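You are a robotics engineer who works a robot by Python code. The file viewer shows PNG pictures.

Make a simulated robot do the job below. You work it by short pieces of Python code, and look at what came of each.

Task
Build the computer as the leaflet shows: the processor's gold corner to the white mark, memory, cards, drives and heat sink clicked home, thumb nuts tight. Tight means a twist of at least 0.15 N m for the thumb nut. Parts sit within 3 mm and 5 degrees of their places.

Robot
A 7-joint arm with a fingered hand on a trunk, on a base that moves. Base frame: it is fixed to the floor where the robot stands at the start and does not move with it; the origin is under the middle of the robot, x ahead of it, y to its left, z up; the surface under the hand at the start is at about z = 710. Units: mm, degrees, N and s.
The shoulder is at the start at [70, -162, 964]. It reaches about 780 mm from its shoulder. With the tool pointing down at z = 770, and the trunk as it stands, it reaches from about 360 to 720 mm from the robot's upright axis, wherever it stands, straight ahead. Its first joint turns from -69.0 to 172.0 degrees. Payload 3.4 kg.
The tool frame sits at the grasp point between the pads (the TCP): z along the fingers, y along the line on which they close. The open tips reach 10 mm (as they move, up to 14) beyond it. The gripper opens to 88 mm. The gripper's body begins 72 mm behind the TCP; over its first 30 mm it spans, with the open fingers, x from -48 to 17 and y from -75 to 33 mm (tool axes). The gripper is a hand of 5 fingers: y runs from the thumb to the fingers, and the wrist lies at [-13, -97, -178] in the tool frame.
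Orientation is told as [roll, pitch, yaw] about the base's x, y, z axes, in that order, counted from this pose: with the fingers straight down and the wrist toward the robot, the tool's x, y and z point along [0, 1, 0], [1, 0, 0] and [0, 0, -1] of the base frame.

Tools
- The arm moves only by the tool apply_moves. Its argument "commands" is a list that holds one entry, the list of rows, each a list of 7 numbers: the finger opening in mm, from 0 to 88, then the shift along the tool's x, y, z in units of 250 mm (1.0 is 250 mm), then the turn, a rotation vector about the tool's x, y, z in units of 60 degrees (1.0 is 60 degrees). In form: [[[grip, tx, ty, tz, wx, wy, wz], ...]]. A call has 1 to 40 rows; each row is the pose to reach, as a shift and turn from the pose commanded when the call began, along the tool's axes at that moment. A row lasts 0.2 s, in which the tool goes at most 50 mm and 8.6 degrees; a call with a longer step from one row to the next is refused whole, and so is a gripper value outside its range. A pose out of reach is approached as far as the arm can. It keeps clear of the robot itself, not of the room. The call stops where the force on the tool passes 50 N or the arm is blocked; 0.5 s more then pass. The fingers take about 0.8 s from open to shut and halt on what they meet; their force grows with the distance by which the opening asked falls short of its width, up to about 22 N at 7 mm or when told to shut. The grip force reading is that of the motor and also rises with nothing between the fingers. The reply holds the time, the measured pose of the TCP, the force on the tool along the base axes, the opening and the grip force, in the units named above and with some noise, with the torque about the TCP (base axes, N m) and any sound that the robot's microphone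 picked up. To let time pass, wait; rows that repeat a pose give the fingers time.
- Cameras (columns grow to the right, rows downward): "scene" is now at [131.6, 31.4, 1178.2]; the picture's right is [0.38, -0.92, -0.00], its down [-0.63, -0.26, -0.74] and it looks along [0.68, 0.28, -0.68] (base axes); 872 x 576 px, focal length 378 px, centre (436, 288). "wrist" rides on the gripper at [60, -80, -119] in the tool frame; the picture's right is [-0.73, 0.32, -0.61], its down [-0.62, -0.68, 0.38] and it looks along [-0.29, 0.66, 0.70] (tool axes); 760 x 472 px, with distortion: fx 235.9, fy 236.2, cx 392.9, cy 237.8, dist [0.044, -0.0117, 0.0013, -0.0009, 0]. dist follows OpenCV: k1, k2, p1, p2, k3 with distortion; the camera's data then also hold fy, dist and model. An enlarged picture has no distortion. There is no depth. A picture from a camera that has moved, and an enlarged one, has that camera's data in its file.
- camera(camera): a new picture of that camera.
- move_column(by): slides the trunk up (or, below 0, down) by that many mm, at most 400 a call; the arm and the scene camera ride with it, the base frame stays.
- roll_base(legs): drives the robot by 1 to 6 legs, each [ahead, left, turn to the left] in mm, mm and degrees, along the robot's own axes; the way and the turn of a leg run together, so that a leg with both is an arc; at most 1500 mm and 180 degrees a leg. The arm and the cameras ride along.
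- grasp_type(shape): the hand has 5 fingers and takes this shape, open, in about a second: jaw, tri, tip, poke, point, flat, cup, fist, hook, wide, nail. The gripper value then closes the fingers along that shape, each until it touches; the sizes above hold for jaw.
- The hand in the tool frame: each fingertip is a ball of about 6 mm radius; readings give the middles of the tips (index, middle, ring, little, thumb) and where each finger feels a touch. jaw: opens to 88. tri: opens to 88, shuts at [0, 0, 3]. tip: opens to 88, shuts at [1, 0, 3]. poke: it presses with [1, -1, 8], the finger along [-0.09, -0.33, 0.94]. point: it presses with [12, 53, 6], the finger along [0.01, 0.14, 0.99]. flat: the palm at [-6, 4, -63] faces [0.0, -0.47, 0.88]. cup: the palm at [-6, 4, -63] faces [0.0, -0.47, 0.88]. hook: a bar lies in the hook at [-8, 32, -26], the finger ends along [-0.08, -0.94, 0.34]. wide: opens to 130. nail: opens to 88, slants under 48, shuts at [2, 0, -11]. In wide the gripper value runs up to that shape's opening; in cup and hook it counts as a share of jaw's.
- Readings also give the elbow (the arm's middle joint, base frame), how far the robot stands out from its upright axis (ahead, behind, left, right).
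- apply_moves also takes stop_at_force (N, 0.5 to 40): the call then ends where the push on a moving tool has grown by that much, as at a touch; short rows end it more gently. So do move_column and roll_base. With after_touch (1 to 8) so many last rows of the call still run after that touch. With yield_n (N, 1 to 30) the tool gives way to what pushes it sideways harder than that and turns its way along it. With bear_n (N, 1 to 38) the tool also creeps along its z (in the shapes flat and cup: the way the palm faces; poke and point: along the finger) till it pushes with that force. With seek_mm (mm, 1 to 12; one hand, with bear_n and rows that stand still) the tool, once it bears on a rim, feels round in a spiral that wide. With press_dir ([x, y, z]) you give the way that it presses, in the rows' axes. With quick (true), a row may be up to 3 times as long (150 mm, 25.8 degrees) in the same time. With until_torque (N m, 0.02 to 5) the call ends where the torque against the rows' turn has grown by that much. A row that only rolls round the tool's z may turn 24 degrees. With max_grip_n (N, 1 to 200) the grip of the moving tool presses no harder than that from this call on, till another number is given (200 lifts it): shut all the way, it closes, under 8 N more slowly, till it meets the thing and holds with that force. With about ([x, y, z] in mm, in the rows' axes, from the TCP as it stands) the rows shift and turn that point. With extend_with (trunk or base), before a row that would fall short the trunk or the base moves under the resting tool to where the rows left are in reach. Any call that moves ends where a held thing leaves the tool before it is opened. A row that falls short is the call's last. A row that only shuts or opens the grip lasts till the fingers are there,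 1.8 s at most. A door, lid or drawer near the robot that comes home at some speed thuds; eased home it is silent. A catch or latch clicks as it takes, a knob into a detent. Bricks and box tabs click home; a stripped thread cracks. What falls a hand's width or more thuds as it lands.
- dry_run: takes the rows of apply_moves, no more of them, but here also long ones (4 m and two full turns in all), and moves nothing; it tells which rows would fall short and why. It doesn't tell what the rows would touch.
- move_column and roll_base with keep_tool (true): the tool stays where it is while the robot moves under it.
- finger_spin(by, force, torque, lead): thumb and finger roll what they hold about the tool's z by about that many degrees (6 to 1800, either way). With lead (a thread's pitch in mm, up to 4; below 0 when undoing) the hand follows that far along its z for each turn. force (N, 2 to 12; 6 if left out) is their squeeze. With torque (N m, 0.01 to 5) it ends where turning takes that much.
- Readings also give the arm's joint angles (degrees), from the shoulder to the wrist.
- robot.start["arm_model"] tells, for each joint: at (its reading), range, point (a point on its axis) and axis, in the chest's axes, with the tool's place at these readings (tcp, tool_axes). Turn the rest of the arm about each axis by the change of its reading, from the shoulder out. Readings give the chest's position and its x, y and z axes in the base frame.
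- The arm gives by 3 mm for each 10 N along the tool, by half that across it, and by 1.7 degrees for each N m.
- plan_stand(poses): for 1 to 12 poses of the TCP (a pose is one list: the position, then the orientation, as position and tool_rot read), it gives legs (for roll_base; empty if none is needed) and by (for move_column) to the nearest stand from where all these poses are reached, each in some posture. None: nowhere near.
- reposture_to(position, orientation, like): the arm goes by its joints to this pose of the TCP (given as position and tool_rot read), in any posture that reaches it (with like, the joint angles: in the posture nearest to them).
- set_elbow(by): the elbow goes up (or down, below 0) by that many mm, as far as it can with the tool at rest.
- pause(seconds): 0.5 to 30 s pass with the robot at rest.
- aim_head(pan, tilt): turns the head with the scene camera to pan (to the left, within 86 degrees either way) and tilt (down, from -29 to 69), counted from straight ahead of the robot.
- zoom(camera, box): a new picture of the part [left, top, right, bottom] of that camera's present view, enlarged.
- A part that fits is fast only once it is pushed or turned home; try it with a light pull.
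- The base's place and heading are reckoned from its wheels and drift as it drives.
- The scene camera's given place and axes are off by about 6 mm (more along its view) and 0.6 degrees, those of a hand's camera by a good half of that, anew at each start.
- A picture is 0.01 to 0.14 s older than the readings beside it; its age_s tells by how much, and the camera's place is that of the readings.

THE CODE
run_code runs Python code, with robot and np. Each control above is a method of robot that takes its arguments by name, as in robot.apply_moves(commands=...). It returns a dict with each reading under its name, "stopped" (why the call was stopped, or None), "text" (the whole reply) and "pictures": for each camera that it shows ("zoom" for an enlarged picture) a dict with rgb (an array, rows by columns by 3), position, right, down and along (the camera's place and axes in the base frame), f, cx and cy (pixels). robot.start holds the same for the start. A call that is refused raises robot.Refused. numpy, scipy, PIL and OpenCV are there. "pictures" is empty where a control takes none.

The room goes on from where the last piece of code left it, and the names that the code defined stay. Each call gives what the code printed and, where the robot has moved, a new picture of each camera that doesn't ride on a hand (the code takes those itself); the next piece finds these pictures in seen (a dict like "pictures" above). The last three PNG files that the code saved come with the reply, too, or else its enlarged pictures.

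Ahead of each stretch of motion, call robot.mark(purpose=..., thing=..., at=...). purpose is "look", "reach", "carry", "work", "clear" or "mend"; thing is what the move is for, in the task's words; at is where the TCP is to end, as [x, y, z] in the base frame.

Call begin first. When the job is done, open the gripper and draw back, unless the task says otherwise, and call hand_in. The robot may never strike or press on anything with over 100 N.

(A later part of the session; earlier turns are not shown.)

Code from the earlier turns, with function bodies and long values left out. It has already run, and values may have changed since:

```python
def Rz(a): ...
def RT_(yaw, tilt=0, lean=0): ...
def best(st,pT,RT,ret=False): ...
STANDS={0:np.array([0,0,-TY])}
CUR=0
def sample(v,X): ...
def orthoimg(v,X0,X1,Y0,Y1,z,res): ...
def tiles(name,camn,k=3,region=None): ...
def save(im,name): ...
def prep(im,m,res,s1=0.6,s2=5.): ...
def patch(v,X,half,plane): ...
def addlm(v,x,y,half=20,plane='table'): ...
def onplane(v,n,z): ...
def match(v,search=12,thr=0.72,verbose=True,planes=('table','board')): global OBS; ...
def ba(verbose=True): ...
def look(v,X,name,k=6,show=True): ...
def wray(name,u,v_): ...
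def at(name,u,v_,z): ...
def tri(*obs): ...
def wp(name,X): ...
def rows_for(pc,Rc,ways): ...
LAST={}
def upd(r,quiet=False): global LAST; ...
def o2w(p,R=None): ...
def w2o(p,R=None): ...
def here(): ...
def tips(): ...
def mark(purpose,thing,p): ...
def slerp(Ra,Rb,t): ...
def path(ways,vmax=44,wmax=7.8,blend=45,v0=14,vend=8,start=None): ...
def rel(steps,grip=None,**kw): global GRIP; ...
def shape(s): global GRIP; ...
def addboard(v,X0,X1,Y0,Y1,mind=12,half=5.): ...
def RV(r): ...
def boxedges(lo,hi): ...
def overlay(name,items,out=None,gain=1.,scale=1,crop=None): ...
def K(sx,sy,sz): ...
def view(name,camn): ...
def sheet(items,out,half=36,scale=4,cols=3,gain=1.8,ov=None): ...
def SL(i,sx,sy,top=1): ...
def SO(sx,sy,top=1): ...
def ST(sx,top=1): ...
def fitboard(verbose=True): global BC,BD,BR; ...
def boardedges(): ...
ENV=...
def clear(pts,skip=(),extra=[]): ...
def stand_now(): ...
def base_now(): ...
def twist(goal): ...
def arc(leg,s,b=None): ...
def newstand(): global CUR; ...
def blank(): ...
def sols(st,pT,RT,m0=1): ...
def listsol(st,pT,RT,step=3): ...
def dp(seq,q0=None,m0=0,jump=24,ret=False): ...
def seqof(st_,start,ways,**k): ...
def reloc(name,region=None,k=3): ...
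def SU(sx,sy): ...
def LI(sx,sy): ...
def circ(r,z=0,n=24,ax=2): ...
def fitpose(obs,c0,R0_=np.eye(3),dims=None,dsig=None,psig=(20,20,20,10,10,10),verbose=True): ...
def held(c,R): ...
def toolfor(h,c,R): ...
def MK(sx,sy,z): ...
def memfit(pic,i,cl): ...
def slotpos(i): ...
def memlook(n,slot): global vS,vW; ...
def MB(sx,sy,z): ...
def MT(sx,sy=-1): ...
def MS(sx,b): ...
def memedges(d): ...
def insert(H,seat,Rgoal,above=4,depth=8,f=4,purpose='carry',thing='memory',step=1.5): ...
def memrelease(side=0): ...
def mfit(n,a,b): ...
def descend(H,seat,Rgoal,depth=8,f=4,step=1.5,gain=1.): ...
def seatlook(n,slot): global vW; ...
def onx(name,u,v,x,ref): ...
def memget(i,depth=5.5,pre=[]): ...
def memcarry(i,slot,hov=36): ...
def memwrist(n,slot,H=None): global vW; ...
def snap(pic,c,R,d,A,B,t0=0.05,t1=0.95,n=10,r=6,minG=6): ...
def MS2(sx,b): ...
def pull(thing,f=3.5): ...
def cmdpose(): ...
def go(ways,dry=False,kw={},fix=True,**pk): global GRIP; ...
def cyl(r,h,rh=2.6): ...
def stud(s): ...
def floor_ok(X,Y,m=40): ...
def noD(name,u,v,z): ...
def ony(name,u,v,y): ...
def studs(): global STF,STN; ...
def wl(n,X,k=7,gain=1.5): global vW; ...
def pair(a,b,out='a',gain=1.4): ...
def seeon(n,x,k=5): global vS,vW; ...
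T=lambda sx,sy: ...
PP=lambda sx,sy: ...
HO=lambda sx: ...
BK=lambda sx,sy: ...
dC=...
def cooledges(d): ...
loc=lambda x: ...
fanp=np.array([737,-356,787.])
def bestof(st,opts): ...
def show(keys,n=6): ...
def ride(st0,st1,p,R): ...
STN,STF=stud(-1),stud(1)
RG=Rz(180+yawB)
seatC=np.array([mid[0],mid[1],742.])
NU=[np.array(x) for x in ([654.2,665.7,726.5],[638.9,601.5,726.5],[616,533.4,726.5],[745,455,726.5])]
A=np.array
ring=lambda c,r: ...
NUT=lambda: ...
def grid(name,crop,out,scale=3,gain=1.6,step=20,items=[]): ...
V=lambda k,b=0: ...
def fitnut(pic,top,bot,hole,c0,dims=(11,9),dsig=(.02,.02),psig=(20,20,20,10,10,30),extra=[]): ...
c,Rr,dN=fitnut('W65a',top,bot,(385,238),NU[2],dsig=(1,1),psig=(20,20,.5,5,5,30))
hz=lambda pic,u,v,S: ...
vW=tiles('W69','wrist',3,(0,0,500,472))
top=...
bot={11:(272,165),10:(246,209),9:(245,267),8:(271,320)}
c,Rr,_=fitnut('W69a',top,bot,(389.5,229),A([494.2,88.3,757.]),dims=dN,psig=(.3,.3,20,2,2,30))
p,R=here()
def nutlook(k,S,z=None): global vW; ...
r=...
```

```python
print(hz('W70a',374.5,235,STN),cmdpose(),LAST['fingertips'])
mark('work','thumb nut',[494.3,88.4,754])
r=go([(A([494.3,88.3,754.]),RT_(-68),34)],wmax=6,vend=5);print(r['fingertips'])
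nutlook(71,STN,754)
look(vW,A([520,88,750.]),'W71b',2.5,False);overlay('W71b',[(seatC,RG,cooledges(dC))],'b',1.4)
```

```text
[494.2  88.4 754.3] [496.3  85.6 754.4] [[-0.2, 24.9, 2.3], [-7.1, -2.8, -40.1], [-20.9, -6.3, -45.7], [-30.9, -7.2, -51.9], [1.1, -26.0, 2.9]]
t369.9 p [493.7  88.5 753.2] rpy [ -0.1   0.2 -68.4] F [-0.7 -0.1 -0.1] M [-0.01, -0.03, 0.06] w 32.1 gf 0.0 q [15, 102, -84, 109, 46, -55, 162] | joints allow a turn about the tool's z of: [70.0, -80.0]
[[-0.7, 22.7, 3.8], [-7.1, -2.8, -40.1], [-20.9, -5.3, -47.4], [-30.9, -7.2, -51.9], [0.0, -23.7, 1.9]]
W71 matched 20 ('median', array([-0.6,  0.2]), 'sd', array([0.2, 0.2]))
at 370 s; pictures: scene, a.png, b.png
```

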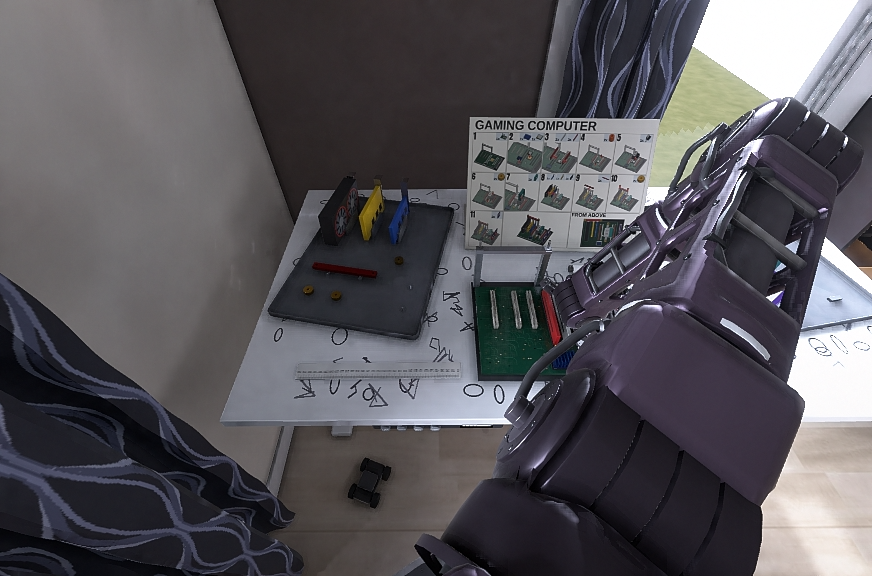

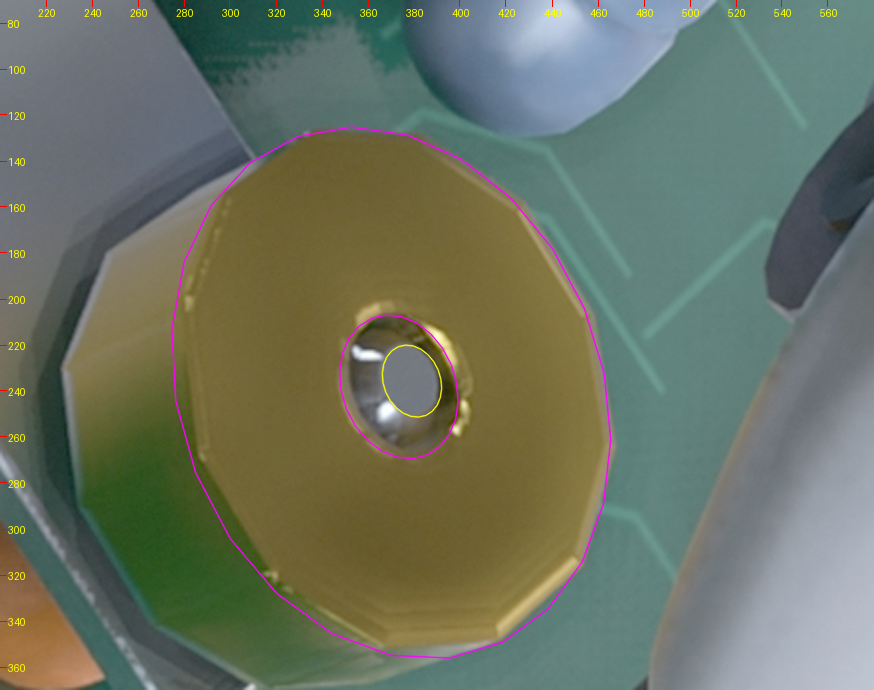

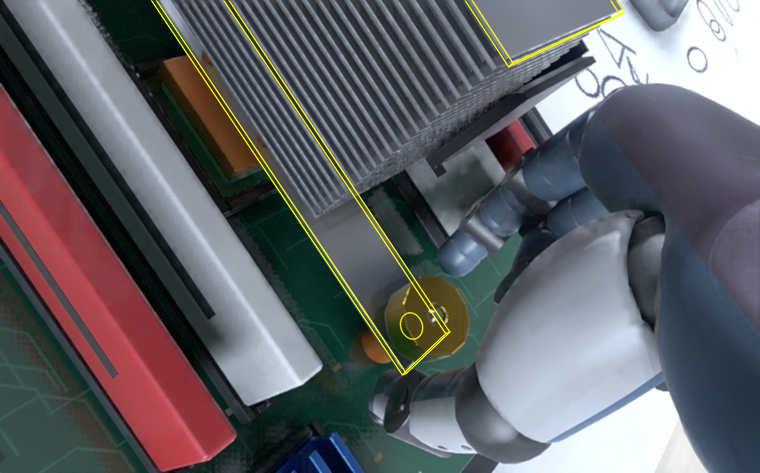

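```python
def ft(n=12):
    F=[];M=[];B=Rz(STANDS[CUR][2])
    for i in range(n):
        r=robot.camera(camera='wrist');F.append(B@A(r['wrist_force']));M.append(B@A(r['wrist_torque']))
    return np.round(np.mean(F,0),2).tolist(),np.round(np.mean(M,0),3).tolist()
print('free',ft())
mark('work','thumb nut',here()[0])
r=rel([[0,0,0]],grip=0,max_grip_n=20);print(r['fingertips']);print('gripped',ft())
r=rel([[0,0,0,0,0,-a] for a in np.arange(2.5,41,2.5)],until_torque=0.22);print(r['fingertips']);print('turned',ft())
nutlook(72,STN,754.3)
```

```text
Traceback (most recent call last):
  File "code163", line 7, in <module>
    print('free',ft())
                 ~~^^
  File "code163", line 5, in ft
    r=robot.camera(camera='wrist');F.append(B@A(r['wrist_force']));M.append(B@A(r['wrist_torque']))
                                                ~^^^^^^^^^^^^^^^
KeyError: 'wrist_force'
at 370 s; pictures: none, as the robot has not moved
```

```python
mark('work','thumb nut',here()[0])
r=rel([[0,0,0]],grip=0,max_grip_n=20);print(r['fingertips'])
r=rel([[0,0,0,0,0,-a] for a in np.arange(2.5,41,2.5)],until_torque=0.22);print(r['text'])
nutlook(72,STN,754.3)
```

```text
t371.4 p [494.2  88.1 753.1] rpy [ -0.1   0.2 -68.3] F [ 1.4 -0.6 -0.2] M [-0.04, 0.0, -0.01] w 12.1 gf 20.3 q [15, 102, -84, 109, 45, -55, 162] | mean force: [0.46, -0.6, -0.02] ; touch: [[0.2, 8.6, 3.4], -, -, -, [0.2, -10.4, 1.6]] ; joints allow a turn about the tool's z of: [70.0, -80.0]
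[[0.7, 12.1, 4.0], [-7.0, -2.6, -43.7], [-20.6, -6.1, -51.0], [-29.5, -7.6, -55.6], [-0.6, -15.2, 1.9]]
t376.3 p [487.5  89.6 753. ] rpy [  -0.3    0.  -108.4] F [-16.3   2.   -0.7] M [0.01, 0.03, -0.06] w 10.3 gf 19.8 q [19, 98, -79, 95, 80, -66, 167] | touch: [[2.2, 5.1, 3.4], -, -, -, [-3.3, -6.3, -0.2]] ; joints allow a turn about the tool's z of: [30.0, -120.0]
time_s: 376.3
position: [413.5, 249.0, 753.0]
tool_rot: [-0.3, 0.0, -88.5]
wrist_force: [-16.0, -3.6, -0.7]
wrist_torque: [0.0, 0.03, -0.06]
width: 10.3
finger_force: 19.8
shape: tip
fingertips: [[0.7, 7.8, 2.9], [-7.0, -1.9, -49.2], [-21.7, -4.3, -54.8], [-30.4, -4.0, -59.1], [-5.0, -8.0, 0.7]]
touch: [[2.2, 5.1, 3.4], -, -, -, [-3.3, -6.3, -0.2]]
joint angles: [19.1, 97.5, -78.6, 95.4, 80.0, -66.2, 166.9]
elbow: [323.1, 233.3, 1151.6]
joints allow a turn about the tool's z of: [30.0, -120.0]
trunk travel left (down, up): [-626.0, 314.0]
robot x, y, heading: [-146.4, 311.2, 71.8]
stands out: [261.0, 261.0, 261.0, 596.0]
chest position: [-148.4, 307.8, 1139.3]
chest axes: [[0.3084, 0.9513, 0.002], [-0.9513, 0.3084, 0.0003], [-0.0003, -0.0019, 1.0]]
head pan, tilt: [-51.9, 48.0]
W72 matched 19 ('median', array([-0.3, -0.3]), 'sd', array([0.2, 0.8]))
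at 376 s; pictures: scene, a.png
```

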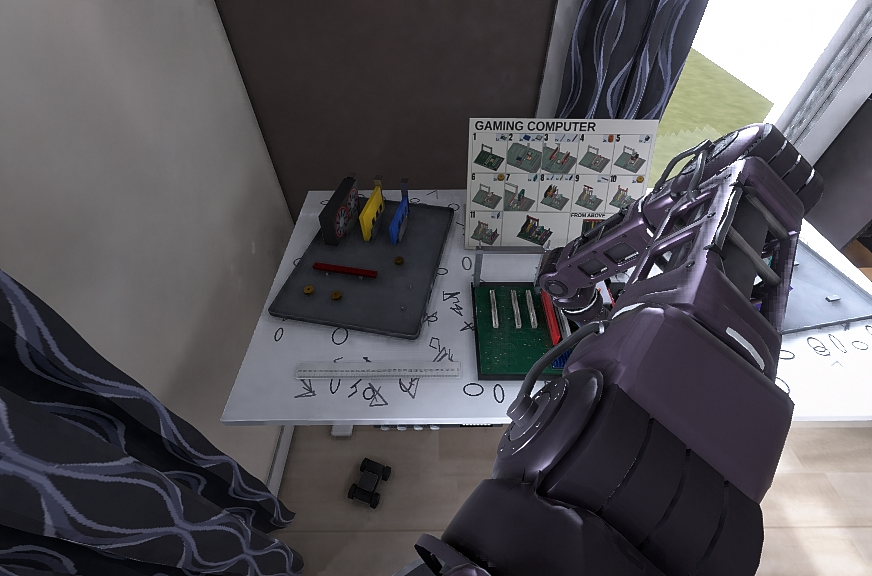

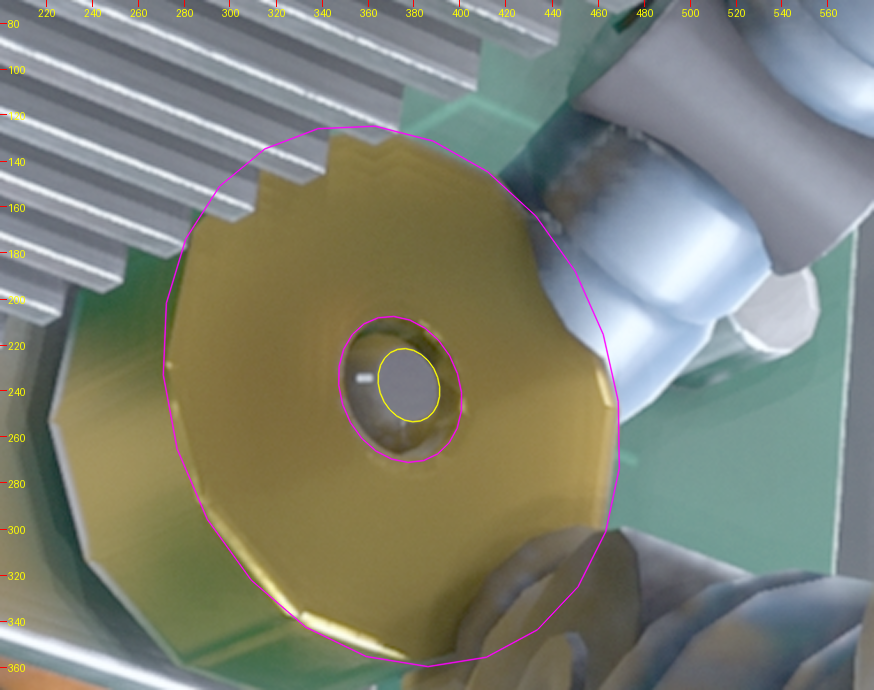

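```python
mark('mend','thumb nut',[494.3,88.4,753.5])
r=rel([[0,0,0]],grip=36);print(cmdpose())
def nutang(pic,pts,S,z):
    a=[np.degrees(np.arctan2(*(at(pic,u,v,z)-S)[[1,0]])) for u,v in pts];return round(np.degrees(np.angle(np.exp(1j*np.radians(A(a)*12)).mean()))/12,1),np.round(np.mod(a,30),1)
print('70',nutang('W70a',[(370,123),(416,146),(452,192),(467,247),(459,303),(428,343),(381,356),(287,287),(273,223),(286,167),(321,131)],STN,754.3))
print('71',nutang('W71a',[(332,128),(379,128),(424,157),(457,207),(466,263),(452,317),(417,347),(367,351)],STN,754.3),nutang('W71a',[(246,179),(227,230),(235,290)],STN,745.4))
print('72',nutang('W72a',[(331,340),(377,357),(466,247)],STN,754.3),nutang('W72a',[(221,253),(238,314),(279,360)],STN,745.4))
nutlook(73,STN,754.3)
```

```text
t378.5 p [480.8  78.5 756.6] rpy [  -0.7   -0.8 -108.5] F [-17.6 -20.3   9.2] M [0.15, 0.02, 0.17] w 33.6 gf 0.0 q [19, 98, -79, 96, 80, -66, 167] | mean force: [-6.84, -16.13, 4.01] ; touch: [-, -, -, -, [0.1, -19.1, 2.2]] ; joints allow a turn about the tool's z of: [30.0, -120.0]
[493.7  88.1 753.6]
70 (np.float64(12.1), array([11.7, 12.4, 11.8, 12.6, 12.1, 11.9, 12.1, 11.5, 11.6, 12.4, 12.7]))
71 (np.float64(13.4), array([14.5, 14.8, 14.3, 12.8, 13.4, 12.2, 13.3, 12.3])) (np.float64(11.8), array([11.6, 11.7, 12.1]))
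72 (np.float64(12.4), array([13.6,  9.9, 13.6])) (np.float64(13.1), array([12.5, 13. , 13.7]))
W73 matched 15 ('median', array([1.1, 1.3]), 'sd', array([0.1, 0.6]))
at 379 s; pictures: scene, a.png
```

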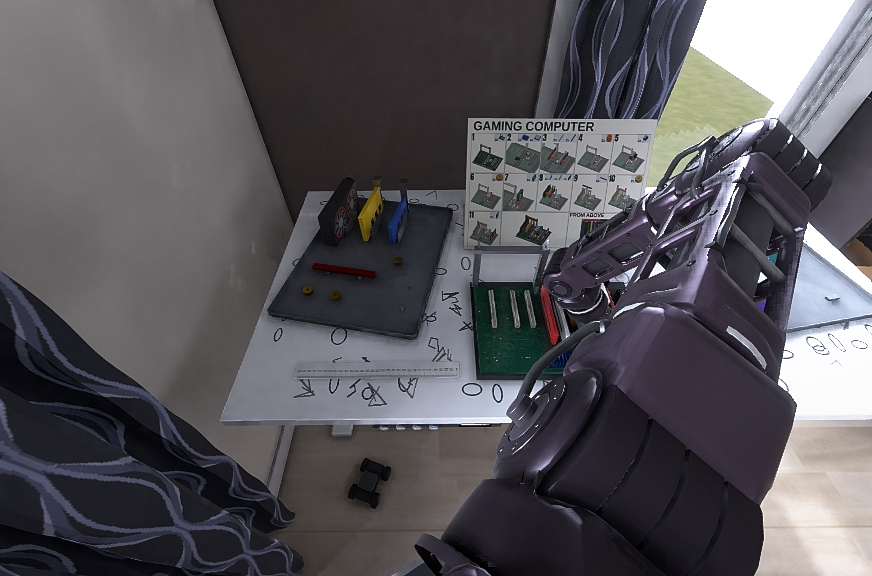

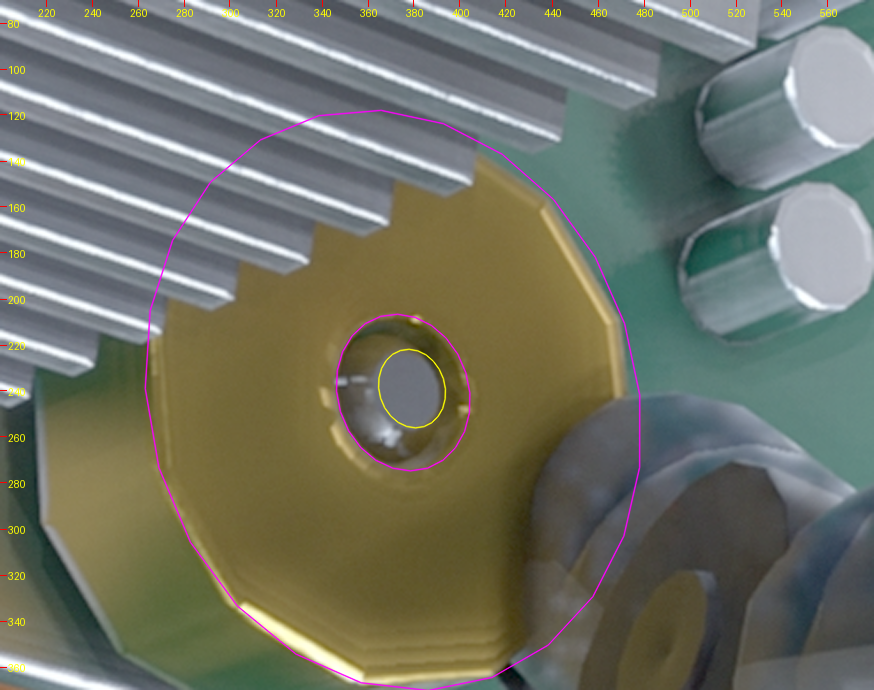

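```python
print(LAST['text']);print(tips()[[0,4]]-STN)
vW=view('W74','wrist');look(vW,STN+[-4,6,-4],'W74a',4,False);overlay('W74a',[],'a',1.7);save(vW['pics'][0]['rgb'],'b')
```

```text
time_s: 378.5
position: [411.0, 236.4, 756.6]
tool_rot: [-0.7, -0.8, -88.6]
wrist_force: [-9.7, -25.1, 9.2]
mean force: [-6.84, -16.13, 4.01]
wrist_torque: [0.13, 0.07, 0.17]
width: 33.6
finger_force: 0.0
shape: tip
fingertips: [[-0.1, 24.1, 3.0], [-6.8, -3.2, -40.4], [-21.3, -5.8, -46.8], [-29.5, -5.5, -51.7], [-3.3, -13.8, 0.4]]
touch: [-, -, -, -, [0.1, -19.1, 2.2]]
joint angles: [18.7, 98.4, -79.2, 96.2, 80.2, -66.1, 166.9]
elbow: [322.1, 230.3, 1157.0]
joints allow a turn about the tool's z of: [30.0, -120.0]
trunk travel left (down, up): [-626.0, 314.0]
robot x, y, heading: [-146.4, 311.0, 71.8]
stands out: [261.0, 262.0, 261.0, 598.0]
chest position: [-147.0, 303.6, 1141.0]
chest axes: [[0.3089, 0.9511, 0.0052], [-0.9511, 0.3089, 0.0016], [-0.0001, -0.0054, 1.0]]
head pan, tilt: [-51.9, 48.0]
[[-21.  -32.7  -1. ]
 [-12.    4.3   1.2]]
at 379 s; pictures: a.png, b.png
```

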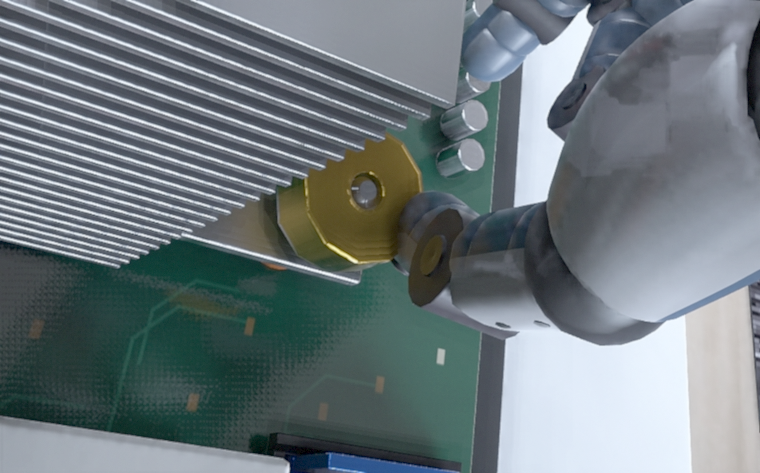

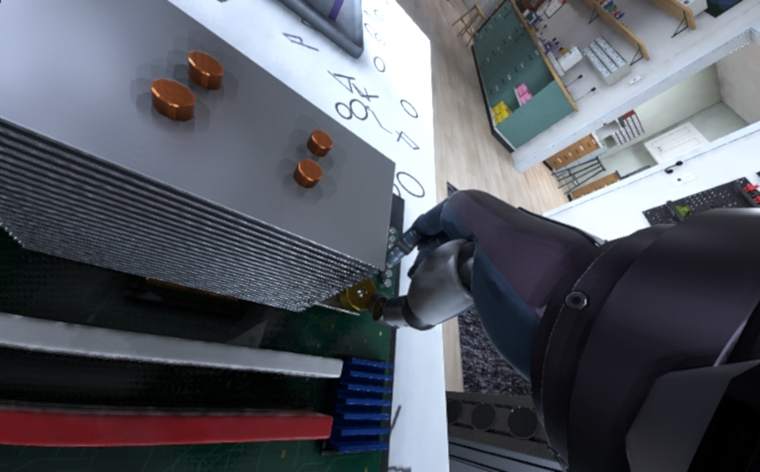

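```python
mark('mend','thumb nut',[473,77,762])
r=rel([[-6,-5,1],[-12,-9,3],[-17,-11,5],[-20,-11,8]]);print(r['fingertips'],tips()[[0,4]]-STN)
vW=view('W75','wrist');look(vW,STN+[-4,6,-4],'W75a',4,False);overlay('W75a',[],'a',1.7)
```

```text
t380.2 p [474.3  76.6 761.8] rpy [   0.1    0.1 -108.6] F [ 0.3  0.1 -0.4] M [0.0, 0.01, -0.04] w 36.4 gf 0.1 q [18, 101, -80, 100, 79, -63, 169] | joints allow a turn about the tool's z of: [80.0, -120.0]
[[-0.1, 24.1, 3.0], [-6.8, -3.2, -40.4], [-21.3, -5.8, -46.8], [-29.5, -5.5, -51.7], [-0.1, -24.3, 3.1]] [[-27.5 -34.6   3.9]
 [-12.1  11.3   3.9]]
at 380 s; pictures: scene, a.png
```

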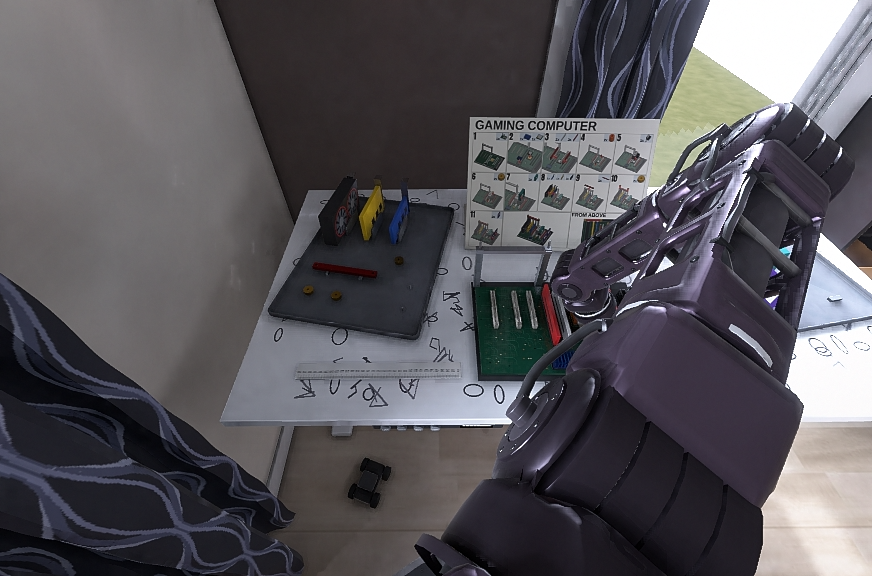

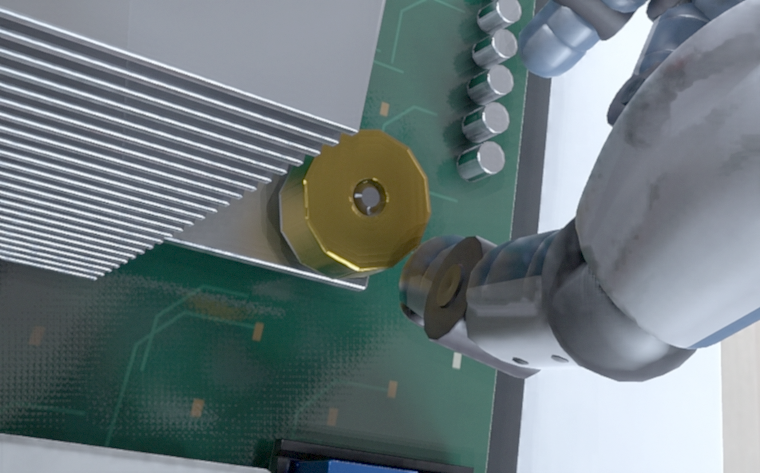

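```python
mark('work','thumb nut',[494.3,88.4,753])
shape('tri')
r=go([(A([492,87,762.]),RT_(-80),40),(A([494.3,88.4,753.]),RT_(-76),34)],blend=6,vend=5,wmax=7);print(r['fingertips'])
r=rel([[0,0,0]],grip=0,max_grip_n=14);print(r['fingertips'])
nutlook(76,STN,754.3)
```

```text
t381.1 p [474.4  76.8 761.6] rpy [   0.1    0.1 -108.6] F [-0.8 -0.1  0.1] M [0.01, -0.01, 0.01] w 80.6 gf 0.1 q [18, 101, -80, 100, 79, -63, 169] | 
[[7.0, 47.2, 3.1], [-8.1, 44.7, 3.7], [-21.3, -5.8, -46.8], [-29.5, -5.5, -51.7], [0.2, -50.0, 0.9]]
t383.3 p [495.6  87.8 752.5] rpy [ -0.2   0.3 -75.4] F [ 0.4 -0.8  0.4] M [-0.01, 0.0, 0.03] w 29.0 gf 0.0 q [14, 102, -81, 107, 52, -57, 163] | joints allow a turn about the tool's z of: [60.0, -90.0]
[[7.3, 21.2, 3.2], [-6.1, 19.3, 3.3], [-21.3, -5.8, -46.8], [-29.9, -7.3, -52.9], [0.0, -19.5, 3.0]]
t384.7 p [493.5  88.  752.7] rpy [ -0.2   0.2 -75.5] F [-1.1 -0.7  0.7] M [-0.02, 0.02, 0.03] w 14.7 gf 9.2 q [14, 102, -81, 107, 52, -57, 163] | mean force: [0.17, -0.32, 0.23] ; touch: [[6.4, 7.5, 3.9], [-5.0, 7.9, 2.8], -, -, [0.7, -10.8, 1.6]] ; joints allow a turn about the tool's z of: [60.0, -90.0]
[[6.6, 12.6, 3.0], [-6.2, 10.7, 3.4], [-20.7, -5.6, -48.1], [-29.9, -7.3, -52.9], [-0.2, -15.9, 2.8]]
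W76 matched 18 ('median', array([0.2, 0.3]), 'sd', array([0.3, 0.4]))
at 385 s; pictures: scene, a.png
```

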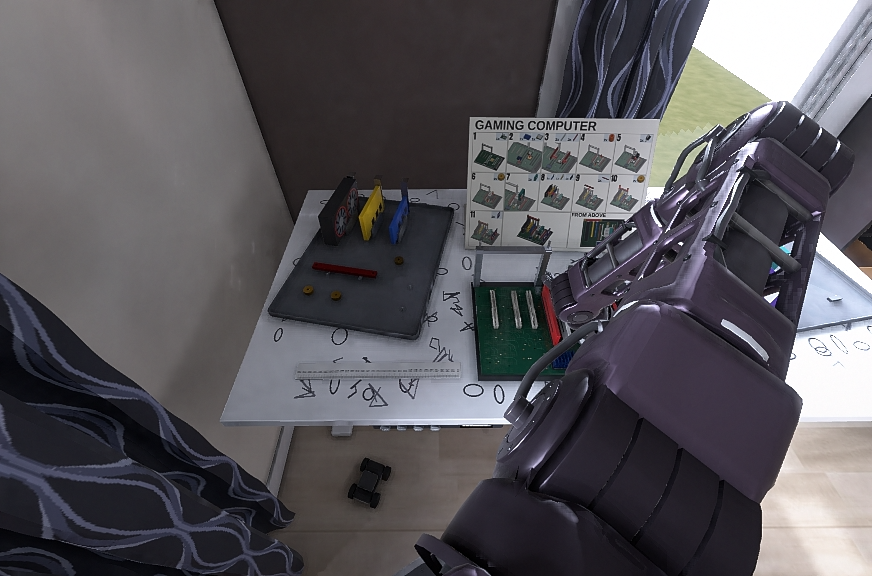

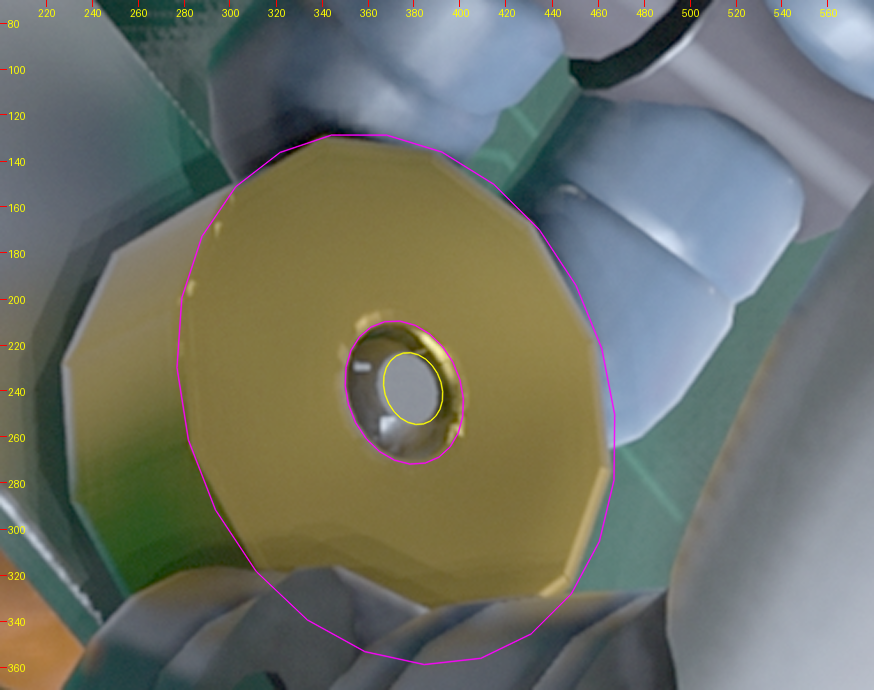

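```python
print(nutang('W76a',[(248,179),(226,228),(231,289)],STN,745.4))
for i in range(3):
    r=rel([[0,0,0,0,0,-a] for a in (2.5,5,7.5,10)],until_torque=0.2,max_grip_n=16);print(r['fingertips'][0],r['fingertips'][1],r['fingertips'][4])
    if r['stopped'] or r['wrist_torque'][2]>0.19 or np.linalg.norm(r['wrist_force'])>6: break
nutlook(77,STN,754.3)
```

```text
(np.float64(2.4), array([2.6, 2.2, 2.3]))
t386.0 p [493.9  88.  752.7] rpy [  0.1  -0.1 -85.9] F [-1.8 -0.3 -0.3] M [-0.02, -0.0, 0.03] w 12.1 gf 13.5 q [16, 100, -80, 104, 61, -60, 164] | touch: [[7.4, 7.2, 3.4], [-6.7, 5.5, 3.2], -, -, [-1.2, -12.5, 2.1]] ; joints allow a turn about the tool's z of: [60.0, -100.0]
[7.6, 11.6, 2.8] [-8.3, 10.1, 2.5] [-1.9, -15.1, 1.8]
t387.3 p [493.9  88.3 752.7] rpy [  0.1  -0.1 -95.5] F [-2.  -0.8  0.7] M [-0.07, -0.01, 0.14] w 11.3 gf 16.3 q [17, 99, -78, 100, 70, -63, 165] | touch: [[6.4, 8.9, 3.6], [-5.8, 6.4, 3.1], -, -, [-1.8, -10.7, 2.5]] ; joints allow a turn about the tool's z of: [50.0, -110.0]
[7.2, 11.5, 2.1] [-8.3, 10.1, 2.5] [-3.8, -15.1, 1.6]
t388.5 p [493.3  88.9 752.2] rpy [  -0.4    0.  -105.5] F [-4.2  0.1  0.4] M [-0.04, 0.03, 0.26] w 11.2 gf 16.0 q [18, 98, -77, 96, 78, -66, 166] | touch: [[5.2, 8.8, 3.2], [-6.1, 5.9, 2.8], -, -, [-2.0, -12.5, 2.5]] ; joints allow a turn about the tool's z of: [40.0, -120.0]
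[7.2, 11.5, 2.1] [-7.6, 9.3, 3.6] [-3.9, -14.8, 3.2]
W77 matched 17 ('median', array([-0.5,  0.9]), 'sd', array([0.1, 0.1]))
at 389 s; pictures: scene, a.png
```

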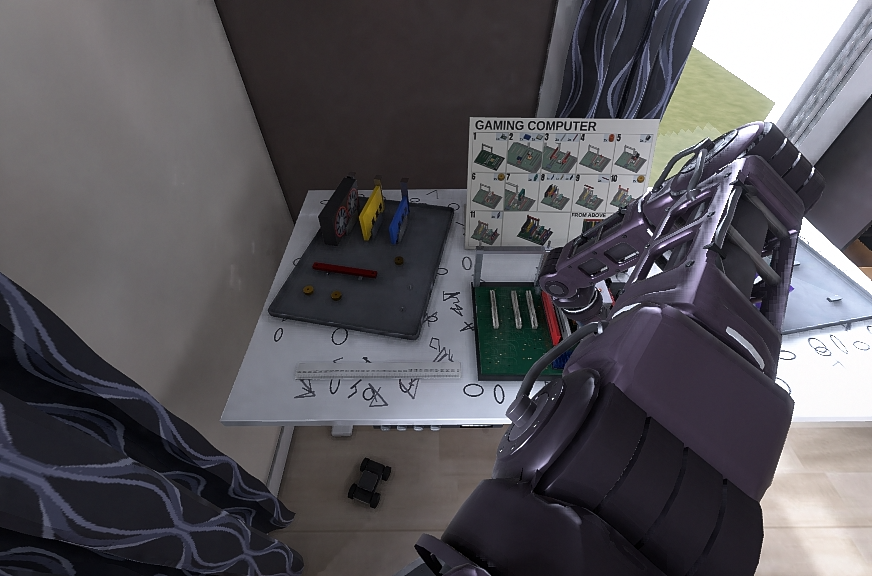

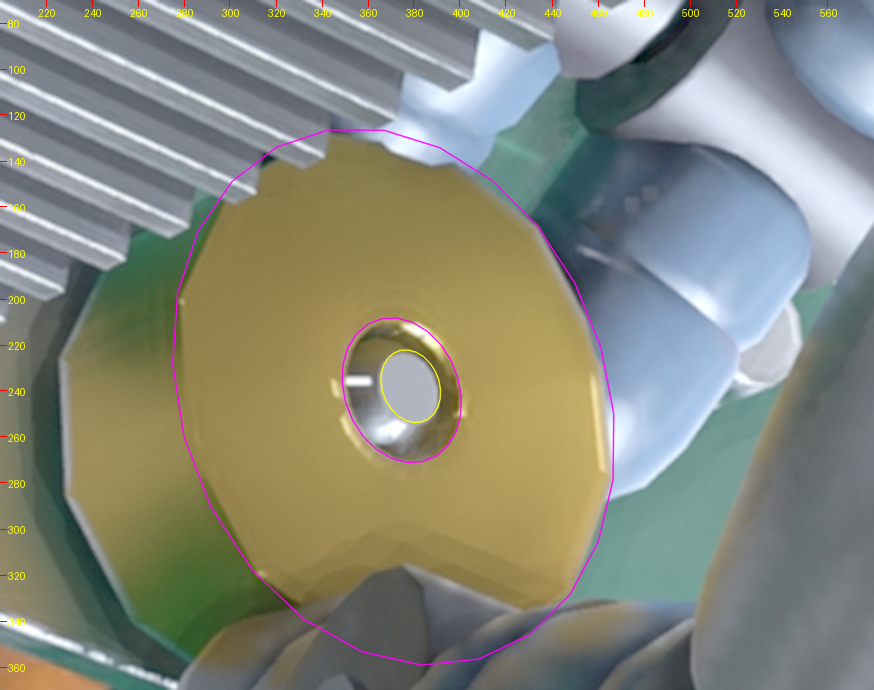

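```python
print(nutang('W77a',[(225,225),(227,286),(258,341)],STN,745.4))
mark('clear','thumb nut',STN+[-4,0,35])
r=rel([[0,0,0]],grip=36);print(r['fingertips'])
assert np.linalg.norm(r['wrist_force'])<4
n=NU[1];Rn=RT_(35);p0,R_=here()
ways=[(p0+[-3,0,38],RT_(-95),36),(A([492,150,795.]),RT_(-65),38),(A([560,320,795.]),RT_(-5),40),(n+[-5,-10,50],RT_(32),40),(n+[0,0,16],Rn,40)]
print(clear(path(ways,blend=30)),dp(seqof(stand_now(),here(),ways),A(LAST['joint angles'])));go(ways,dry=True,blend=30)
```

```text
(np.float64(1.2), array([1.1, 1.1, 1.4]))
t390.0 p [493.4  89.4 753.2] rpy [  -0.3   -0.1 -105.7] F [ 0.7 -0.6 -0.7] M [0.0, 0.0, -0.02] w 36.2 gf 0.0 q [18, 98, -77, 96, 78, -66, 166] | mean force: [-0.96, -0.51, 0.5] ; joints allow a turn about the tool's z of: [40.0, -120.0]
[[6.4, 24.0, 2.2], [-7.0, 23.6, 3.1], [-20.9, -5.5, -47.1], [-30.8, -7.2, -51.3], [0.6, -25.1, 2.6]]
{'cooler': (15, 3), 'holder': (25, 3), 's1': (32, 12), 's2': (14, 12), 's3': (21, 11), 's4': (38, 11)} 6.7372908722335305
23 rows: every row is in reach
at 390 s; pictures: scene
```

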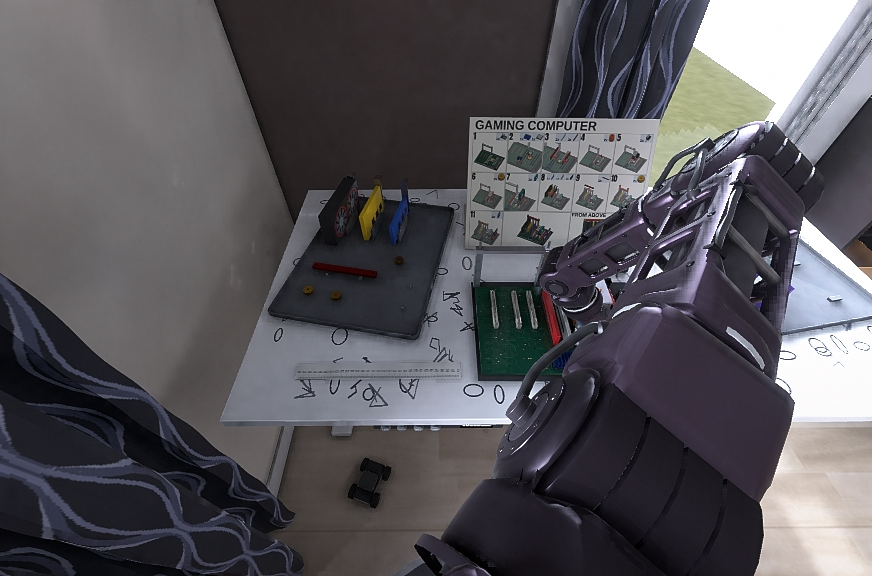

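```python
mark('reach','thumb nut',n)
go(ways,blend=30,v0=10)
shape('tip')
seeon(78,n,6);grid('W78a',(240,110,520,370),'a',3,1.9,items=[(n,np.eye(3),circ(11.1)+circ(3))])
```

```text
t395.2 p [639.1 600.9 740.9] rpy [-0.3  0.1 34.9] F [-1.  -0.4  0.4] M [-0.01, -0.01, -0.02] w 39.5 gf 0.1 q [50, 43, -58, 57, 42, -45, 38] | joints allow a turn about the tool's z of: [60.0, -20.0]
t396.1 p [639.2 601.1 741. ] rpy [-0.3  0.1 34.8] F [ 0.8  0.1 -0.4] M [0.02, -0.02, -0.03] w 77.9 gf 0.0 q [50, 43, -58, 57, 42, -45, 38] | 
[[0.7, 49.6, 1.6], [-6.9, -3.1, -38.1], [-20.6, -6.5, -46.4], [-30.8, -7.2, -51.3], [-0.3, -49.1, 2.6]]
W78 matched 1 ('median', array([-0. , -0.1]), 'sd', array([0., 0.]))
d [ 0. -0. -0.  0. -0.  0.]
at 396 s; pictures: scene, a.png
```

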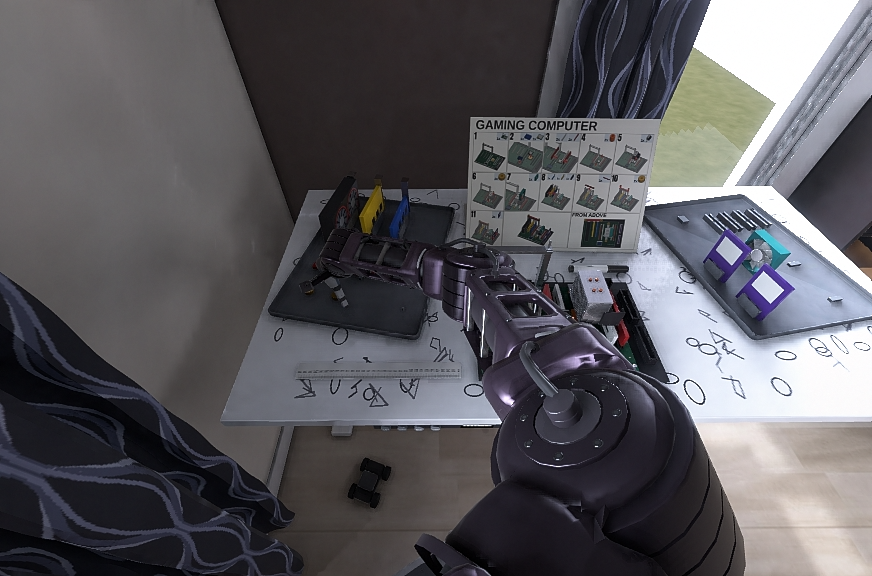

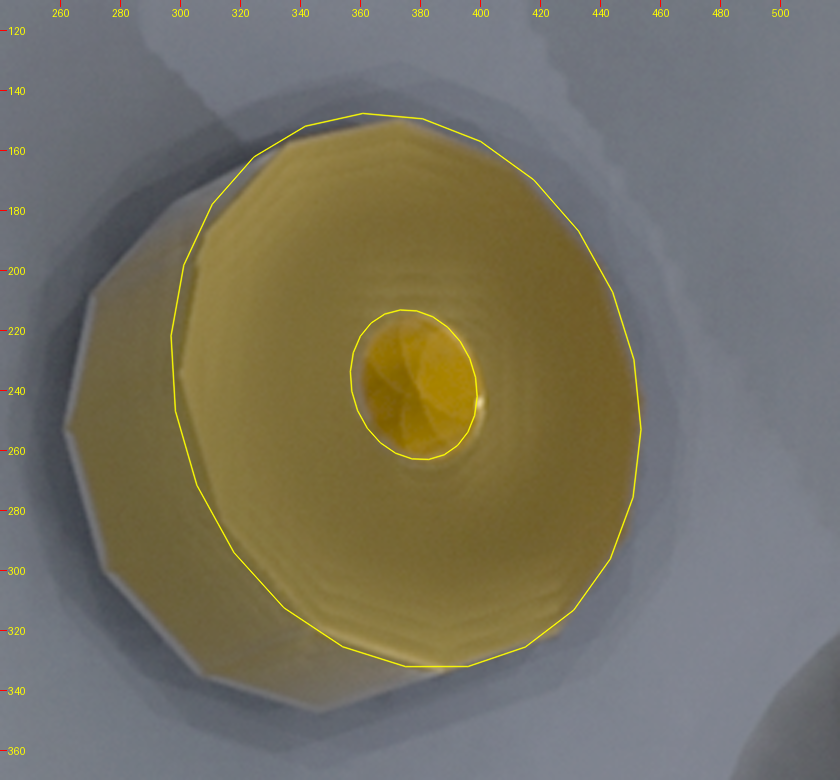

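```python
mark('reach','thumb nut',n)
go([(n+[0.3,-.3,8],Rn,44),(n+[0.3,-.3,-.7],Rn,34)],vend=4,v0=6,vmax=8,blend=2)
r=rel([[0,0,0]],grip=0,max_grip_n=5);print(r['fingertips'],tips()[[0,4]]-n)
overlay('S8rail',[],'a',1.6);overlay('S58pci',[],'b',1.4);overlay('l3',[],'c',1.5)
```

```text
t397.4 p [640.6 601.1 725.2] rpy [ 0.2 -0.2 34.8] F [-0.4  0.1  0.9] M [0.01, -0.03, 0.02] w 34.8 gf 10.4 q [49, 41, -58, 53, 42, -42, 37] | joints allow a turn about the tool's z of: [60.0, -10.0]
t398.1 p [640.6 601.1 725.2] rpy [ 0.2 -0.2 34.8] F [-0.8  0.4  0.9] M [0.01, -0.0, -0.01] w 22.2 gf 5.2 q [49, 41, -58, 53, 42, -42, 37] | mean force: [0.09, 0.01, 0.21] ; touch: [[1.1, 9.1, 2.5], -, -, -, [-0.6, -10.6, 1.9]] ; joints allow a turn about the tool's z of: [60.0, -10.0]
[[1.6, 13.6, 3.0], [-6.9, -3.5, -46.0], [-21.5, -5.3, -51.2], [-30.1, -6.8, -55.2], [0.2, -16.4, 1.8]] [[ 11.9   8.7  -4.2]
 [-11.9  -9.6  -3.2]]
at 398 s; pictures: scene, a.png, b.png, c.png
```

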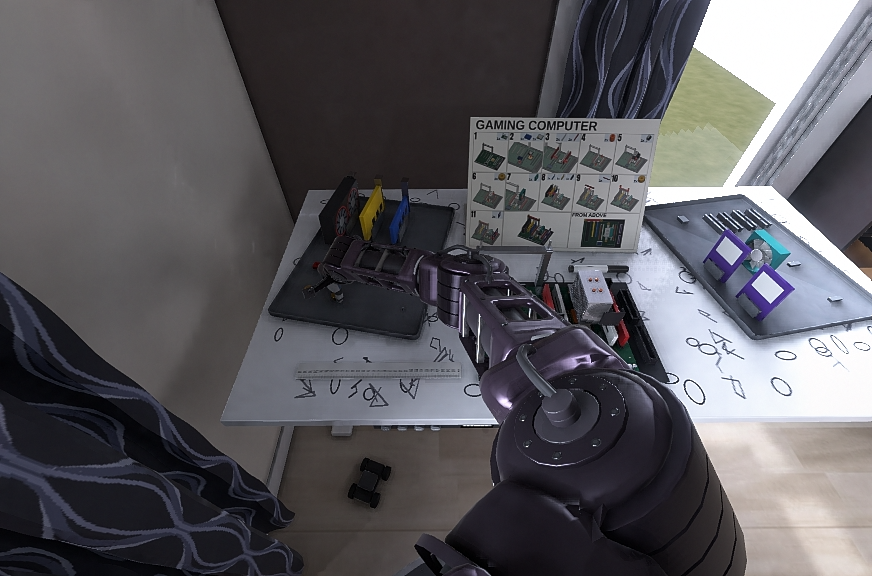

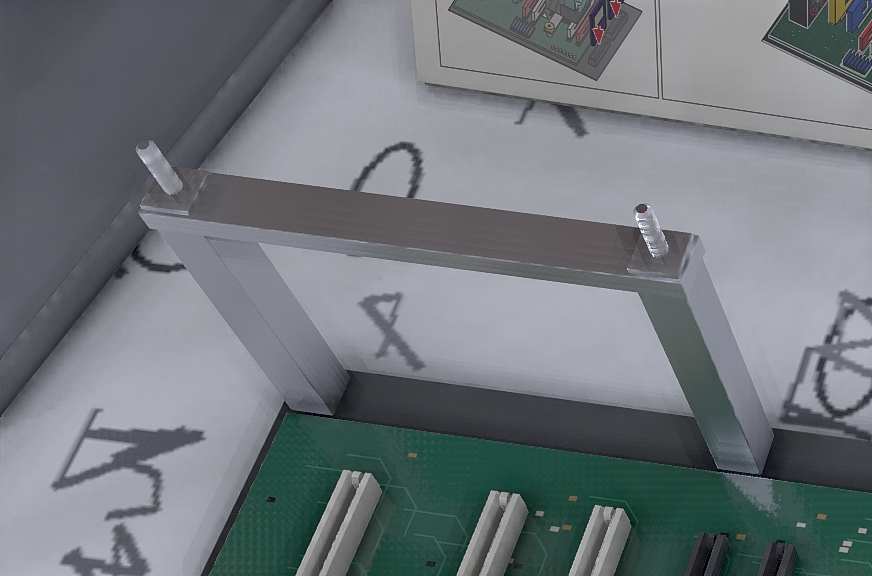

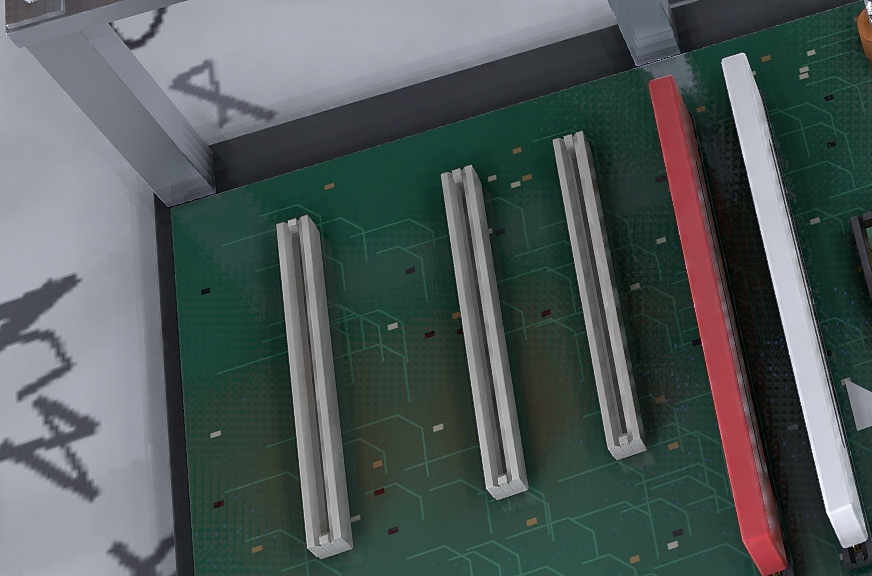

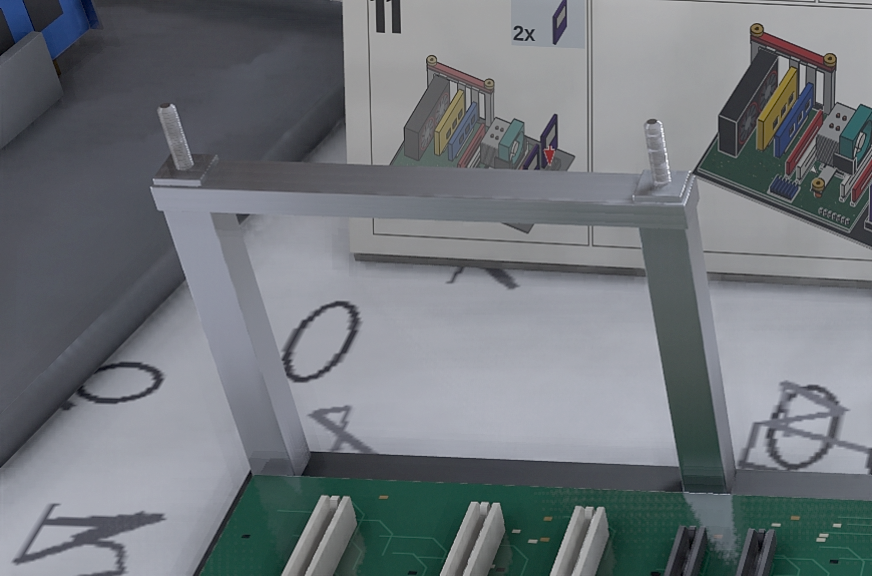

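```python
for nm,o in dict(studR=[('S8rail',642,208),('S58rail',654,127),('l3',652,121.5)],studL=[('S8rail',143,145),('S58rail',101,280),('l3',165,105)],
  padR_near_left=[('S8rail',628,269),('S58rail',649,193),('l3',633,199)],padR_near_right=[('S8rail',681,276),('S58rail',704,180),('l3',682,200)],padR_far_right=[('S8rail',694,233),('S58rail',694,143),('l3',692,173)],
  padL_near_left=[('S8rail',141,204),('S58rail',107,349),('l3',154,177)],padL_near_right=[('S8rail',188,210),('S58rail',163,334),('l3',201,178)],padL_far_right=[('S8rail',209,171),('S58rail',160,290),('l3',218,155)],
  footR_l=[('S8rail',717,469),('S58rail',734,390),('l3',682,491)],footR_r=[('S8rail',762,474),('S58rail',777,378),('l3',731,492)],footL_l=[('S8rail',288,409),('S58rail',272,529),('l3',251,474)]).items():
    print(nm,np.round(tri(*o),1))
```

```text
studR [674.5 154.2 850.9   0.2]
studL [674.5 292.3 851.2   0.1]
padR_near_left [668.9 161.4 829.3   0.8]
padR_near_right [668.3 146.8 829.8   0.6]
padR_far_right [681.3 147.1 830.3   0.4]
padL_near_left [667.9 298.8 831.4   0.3]
padL_near_right [667.6 285.  831.8   0.5]
padL_far_right [681.6 285.7 830.6   0.3]
footR_l [664.8 160.3 724.3   0.9]
footR_r [665.4 146.3 723.7   1.6]
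footL_l [664.4 296.7 725.1   0.9]
at 398 s; pictures: none, as the robot has not moved
```

```python
RSR=A([674.5,154.2,851.]);RSL=A([674.5,292.3,851.])
ENV['rail']=([674.5,223,822],0,[14,152,9]);ENV['postR']=([674.5,154.2,710],0,[14,14,141]);ENV['postL']=([674.5,292.3,710],0,[14,14,141])
out=[]
for X in (160,200,240):
  for Y in (-140,-80,-20,40,100,160):
    for h in (-10,5,20,35):
        st=(X,Y,h,177)
        m=[best(st,[646,88,754.],RT_(110)),best(st,[646,88,754.],RT_(78)),best(st,[646,88,850.],RT_(95)),best(st,[570,52,842.],RT_(90)),best(st,[570,52,905.],RT_(90))]
        if min(m)>8: out.append((st,np.round(m),round(min(best(st,fanp,RT_(101)),best(st,fanp+[0,0,110],RT_(101)))),round(min(best(st,fanp,RT_(-79)),best(st,fanp+[0,0,110],RT_(-79))))))
for r in sorted(out,key=lambda r:-min(r[1].min(),r[2]))[:8]: print(r)
print()
for r in sorted(out,key=lambda r:-min(r[1].min(),r[3]))[:8]: print(r)
```

```text
((240, -140, 5, 177), array([21., 27., 28., 34., 31.]), 17, 1)
((240, -140, 20, 177), array([41., 42., 43., 24., 20.]), 17, 6)
((200, -140, 35, 177), array([45., 46., 42., 21., 16.]), 14, 22)
((200, -140, 5, 177), array([16., 25., 26., 35., 35.]), 11, 2)
((240, -80, 20, 177), array([44., 41., 36., 15., 11.]), 11, 13)
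((200, -140, 20, 177), array([39., 44., 43., 31., 27.]), 10, 9)
((240, -80, 5, 177), array([33., 38., 38., 25., 21.]), 10, 5)
((240, -140, 35, 177), array([46., 39., 34., 14.,  9.]), 15, 19)

((160, 100, 5, 177), array([32., 47., 36., 30., 26.]), -50, 27)
((160, -140, 35, 177), array([42., 49., 42., 28., 24.]), 8, 24)
((160, -20, 20, 177), array([39., 49., 41., 25., 21.]), -50, 24)
((200, 160, -10, 177), array([29., 45., 34., 31., 27.]), -50, 20)
((160, 160, 20, 177), array([34., 46., 35., 24., 19.]), -50, 30)
((160, 40, 5, 177), array([32., 45., 40., 32., 28.]), -50, 18)
((160, 40, 20, 177), array([38., 47., 40., 22., 18.]), -50, 31)
((160, -80, 20, 177), array([40., 46., 41., 31., 27.]), -7, 17)
at 398 s; pictures: none, as the robot has not moved
```

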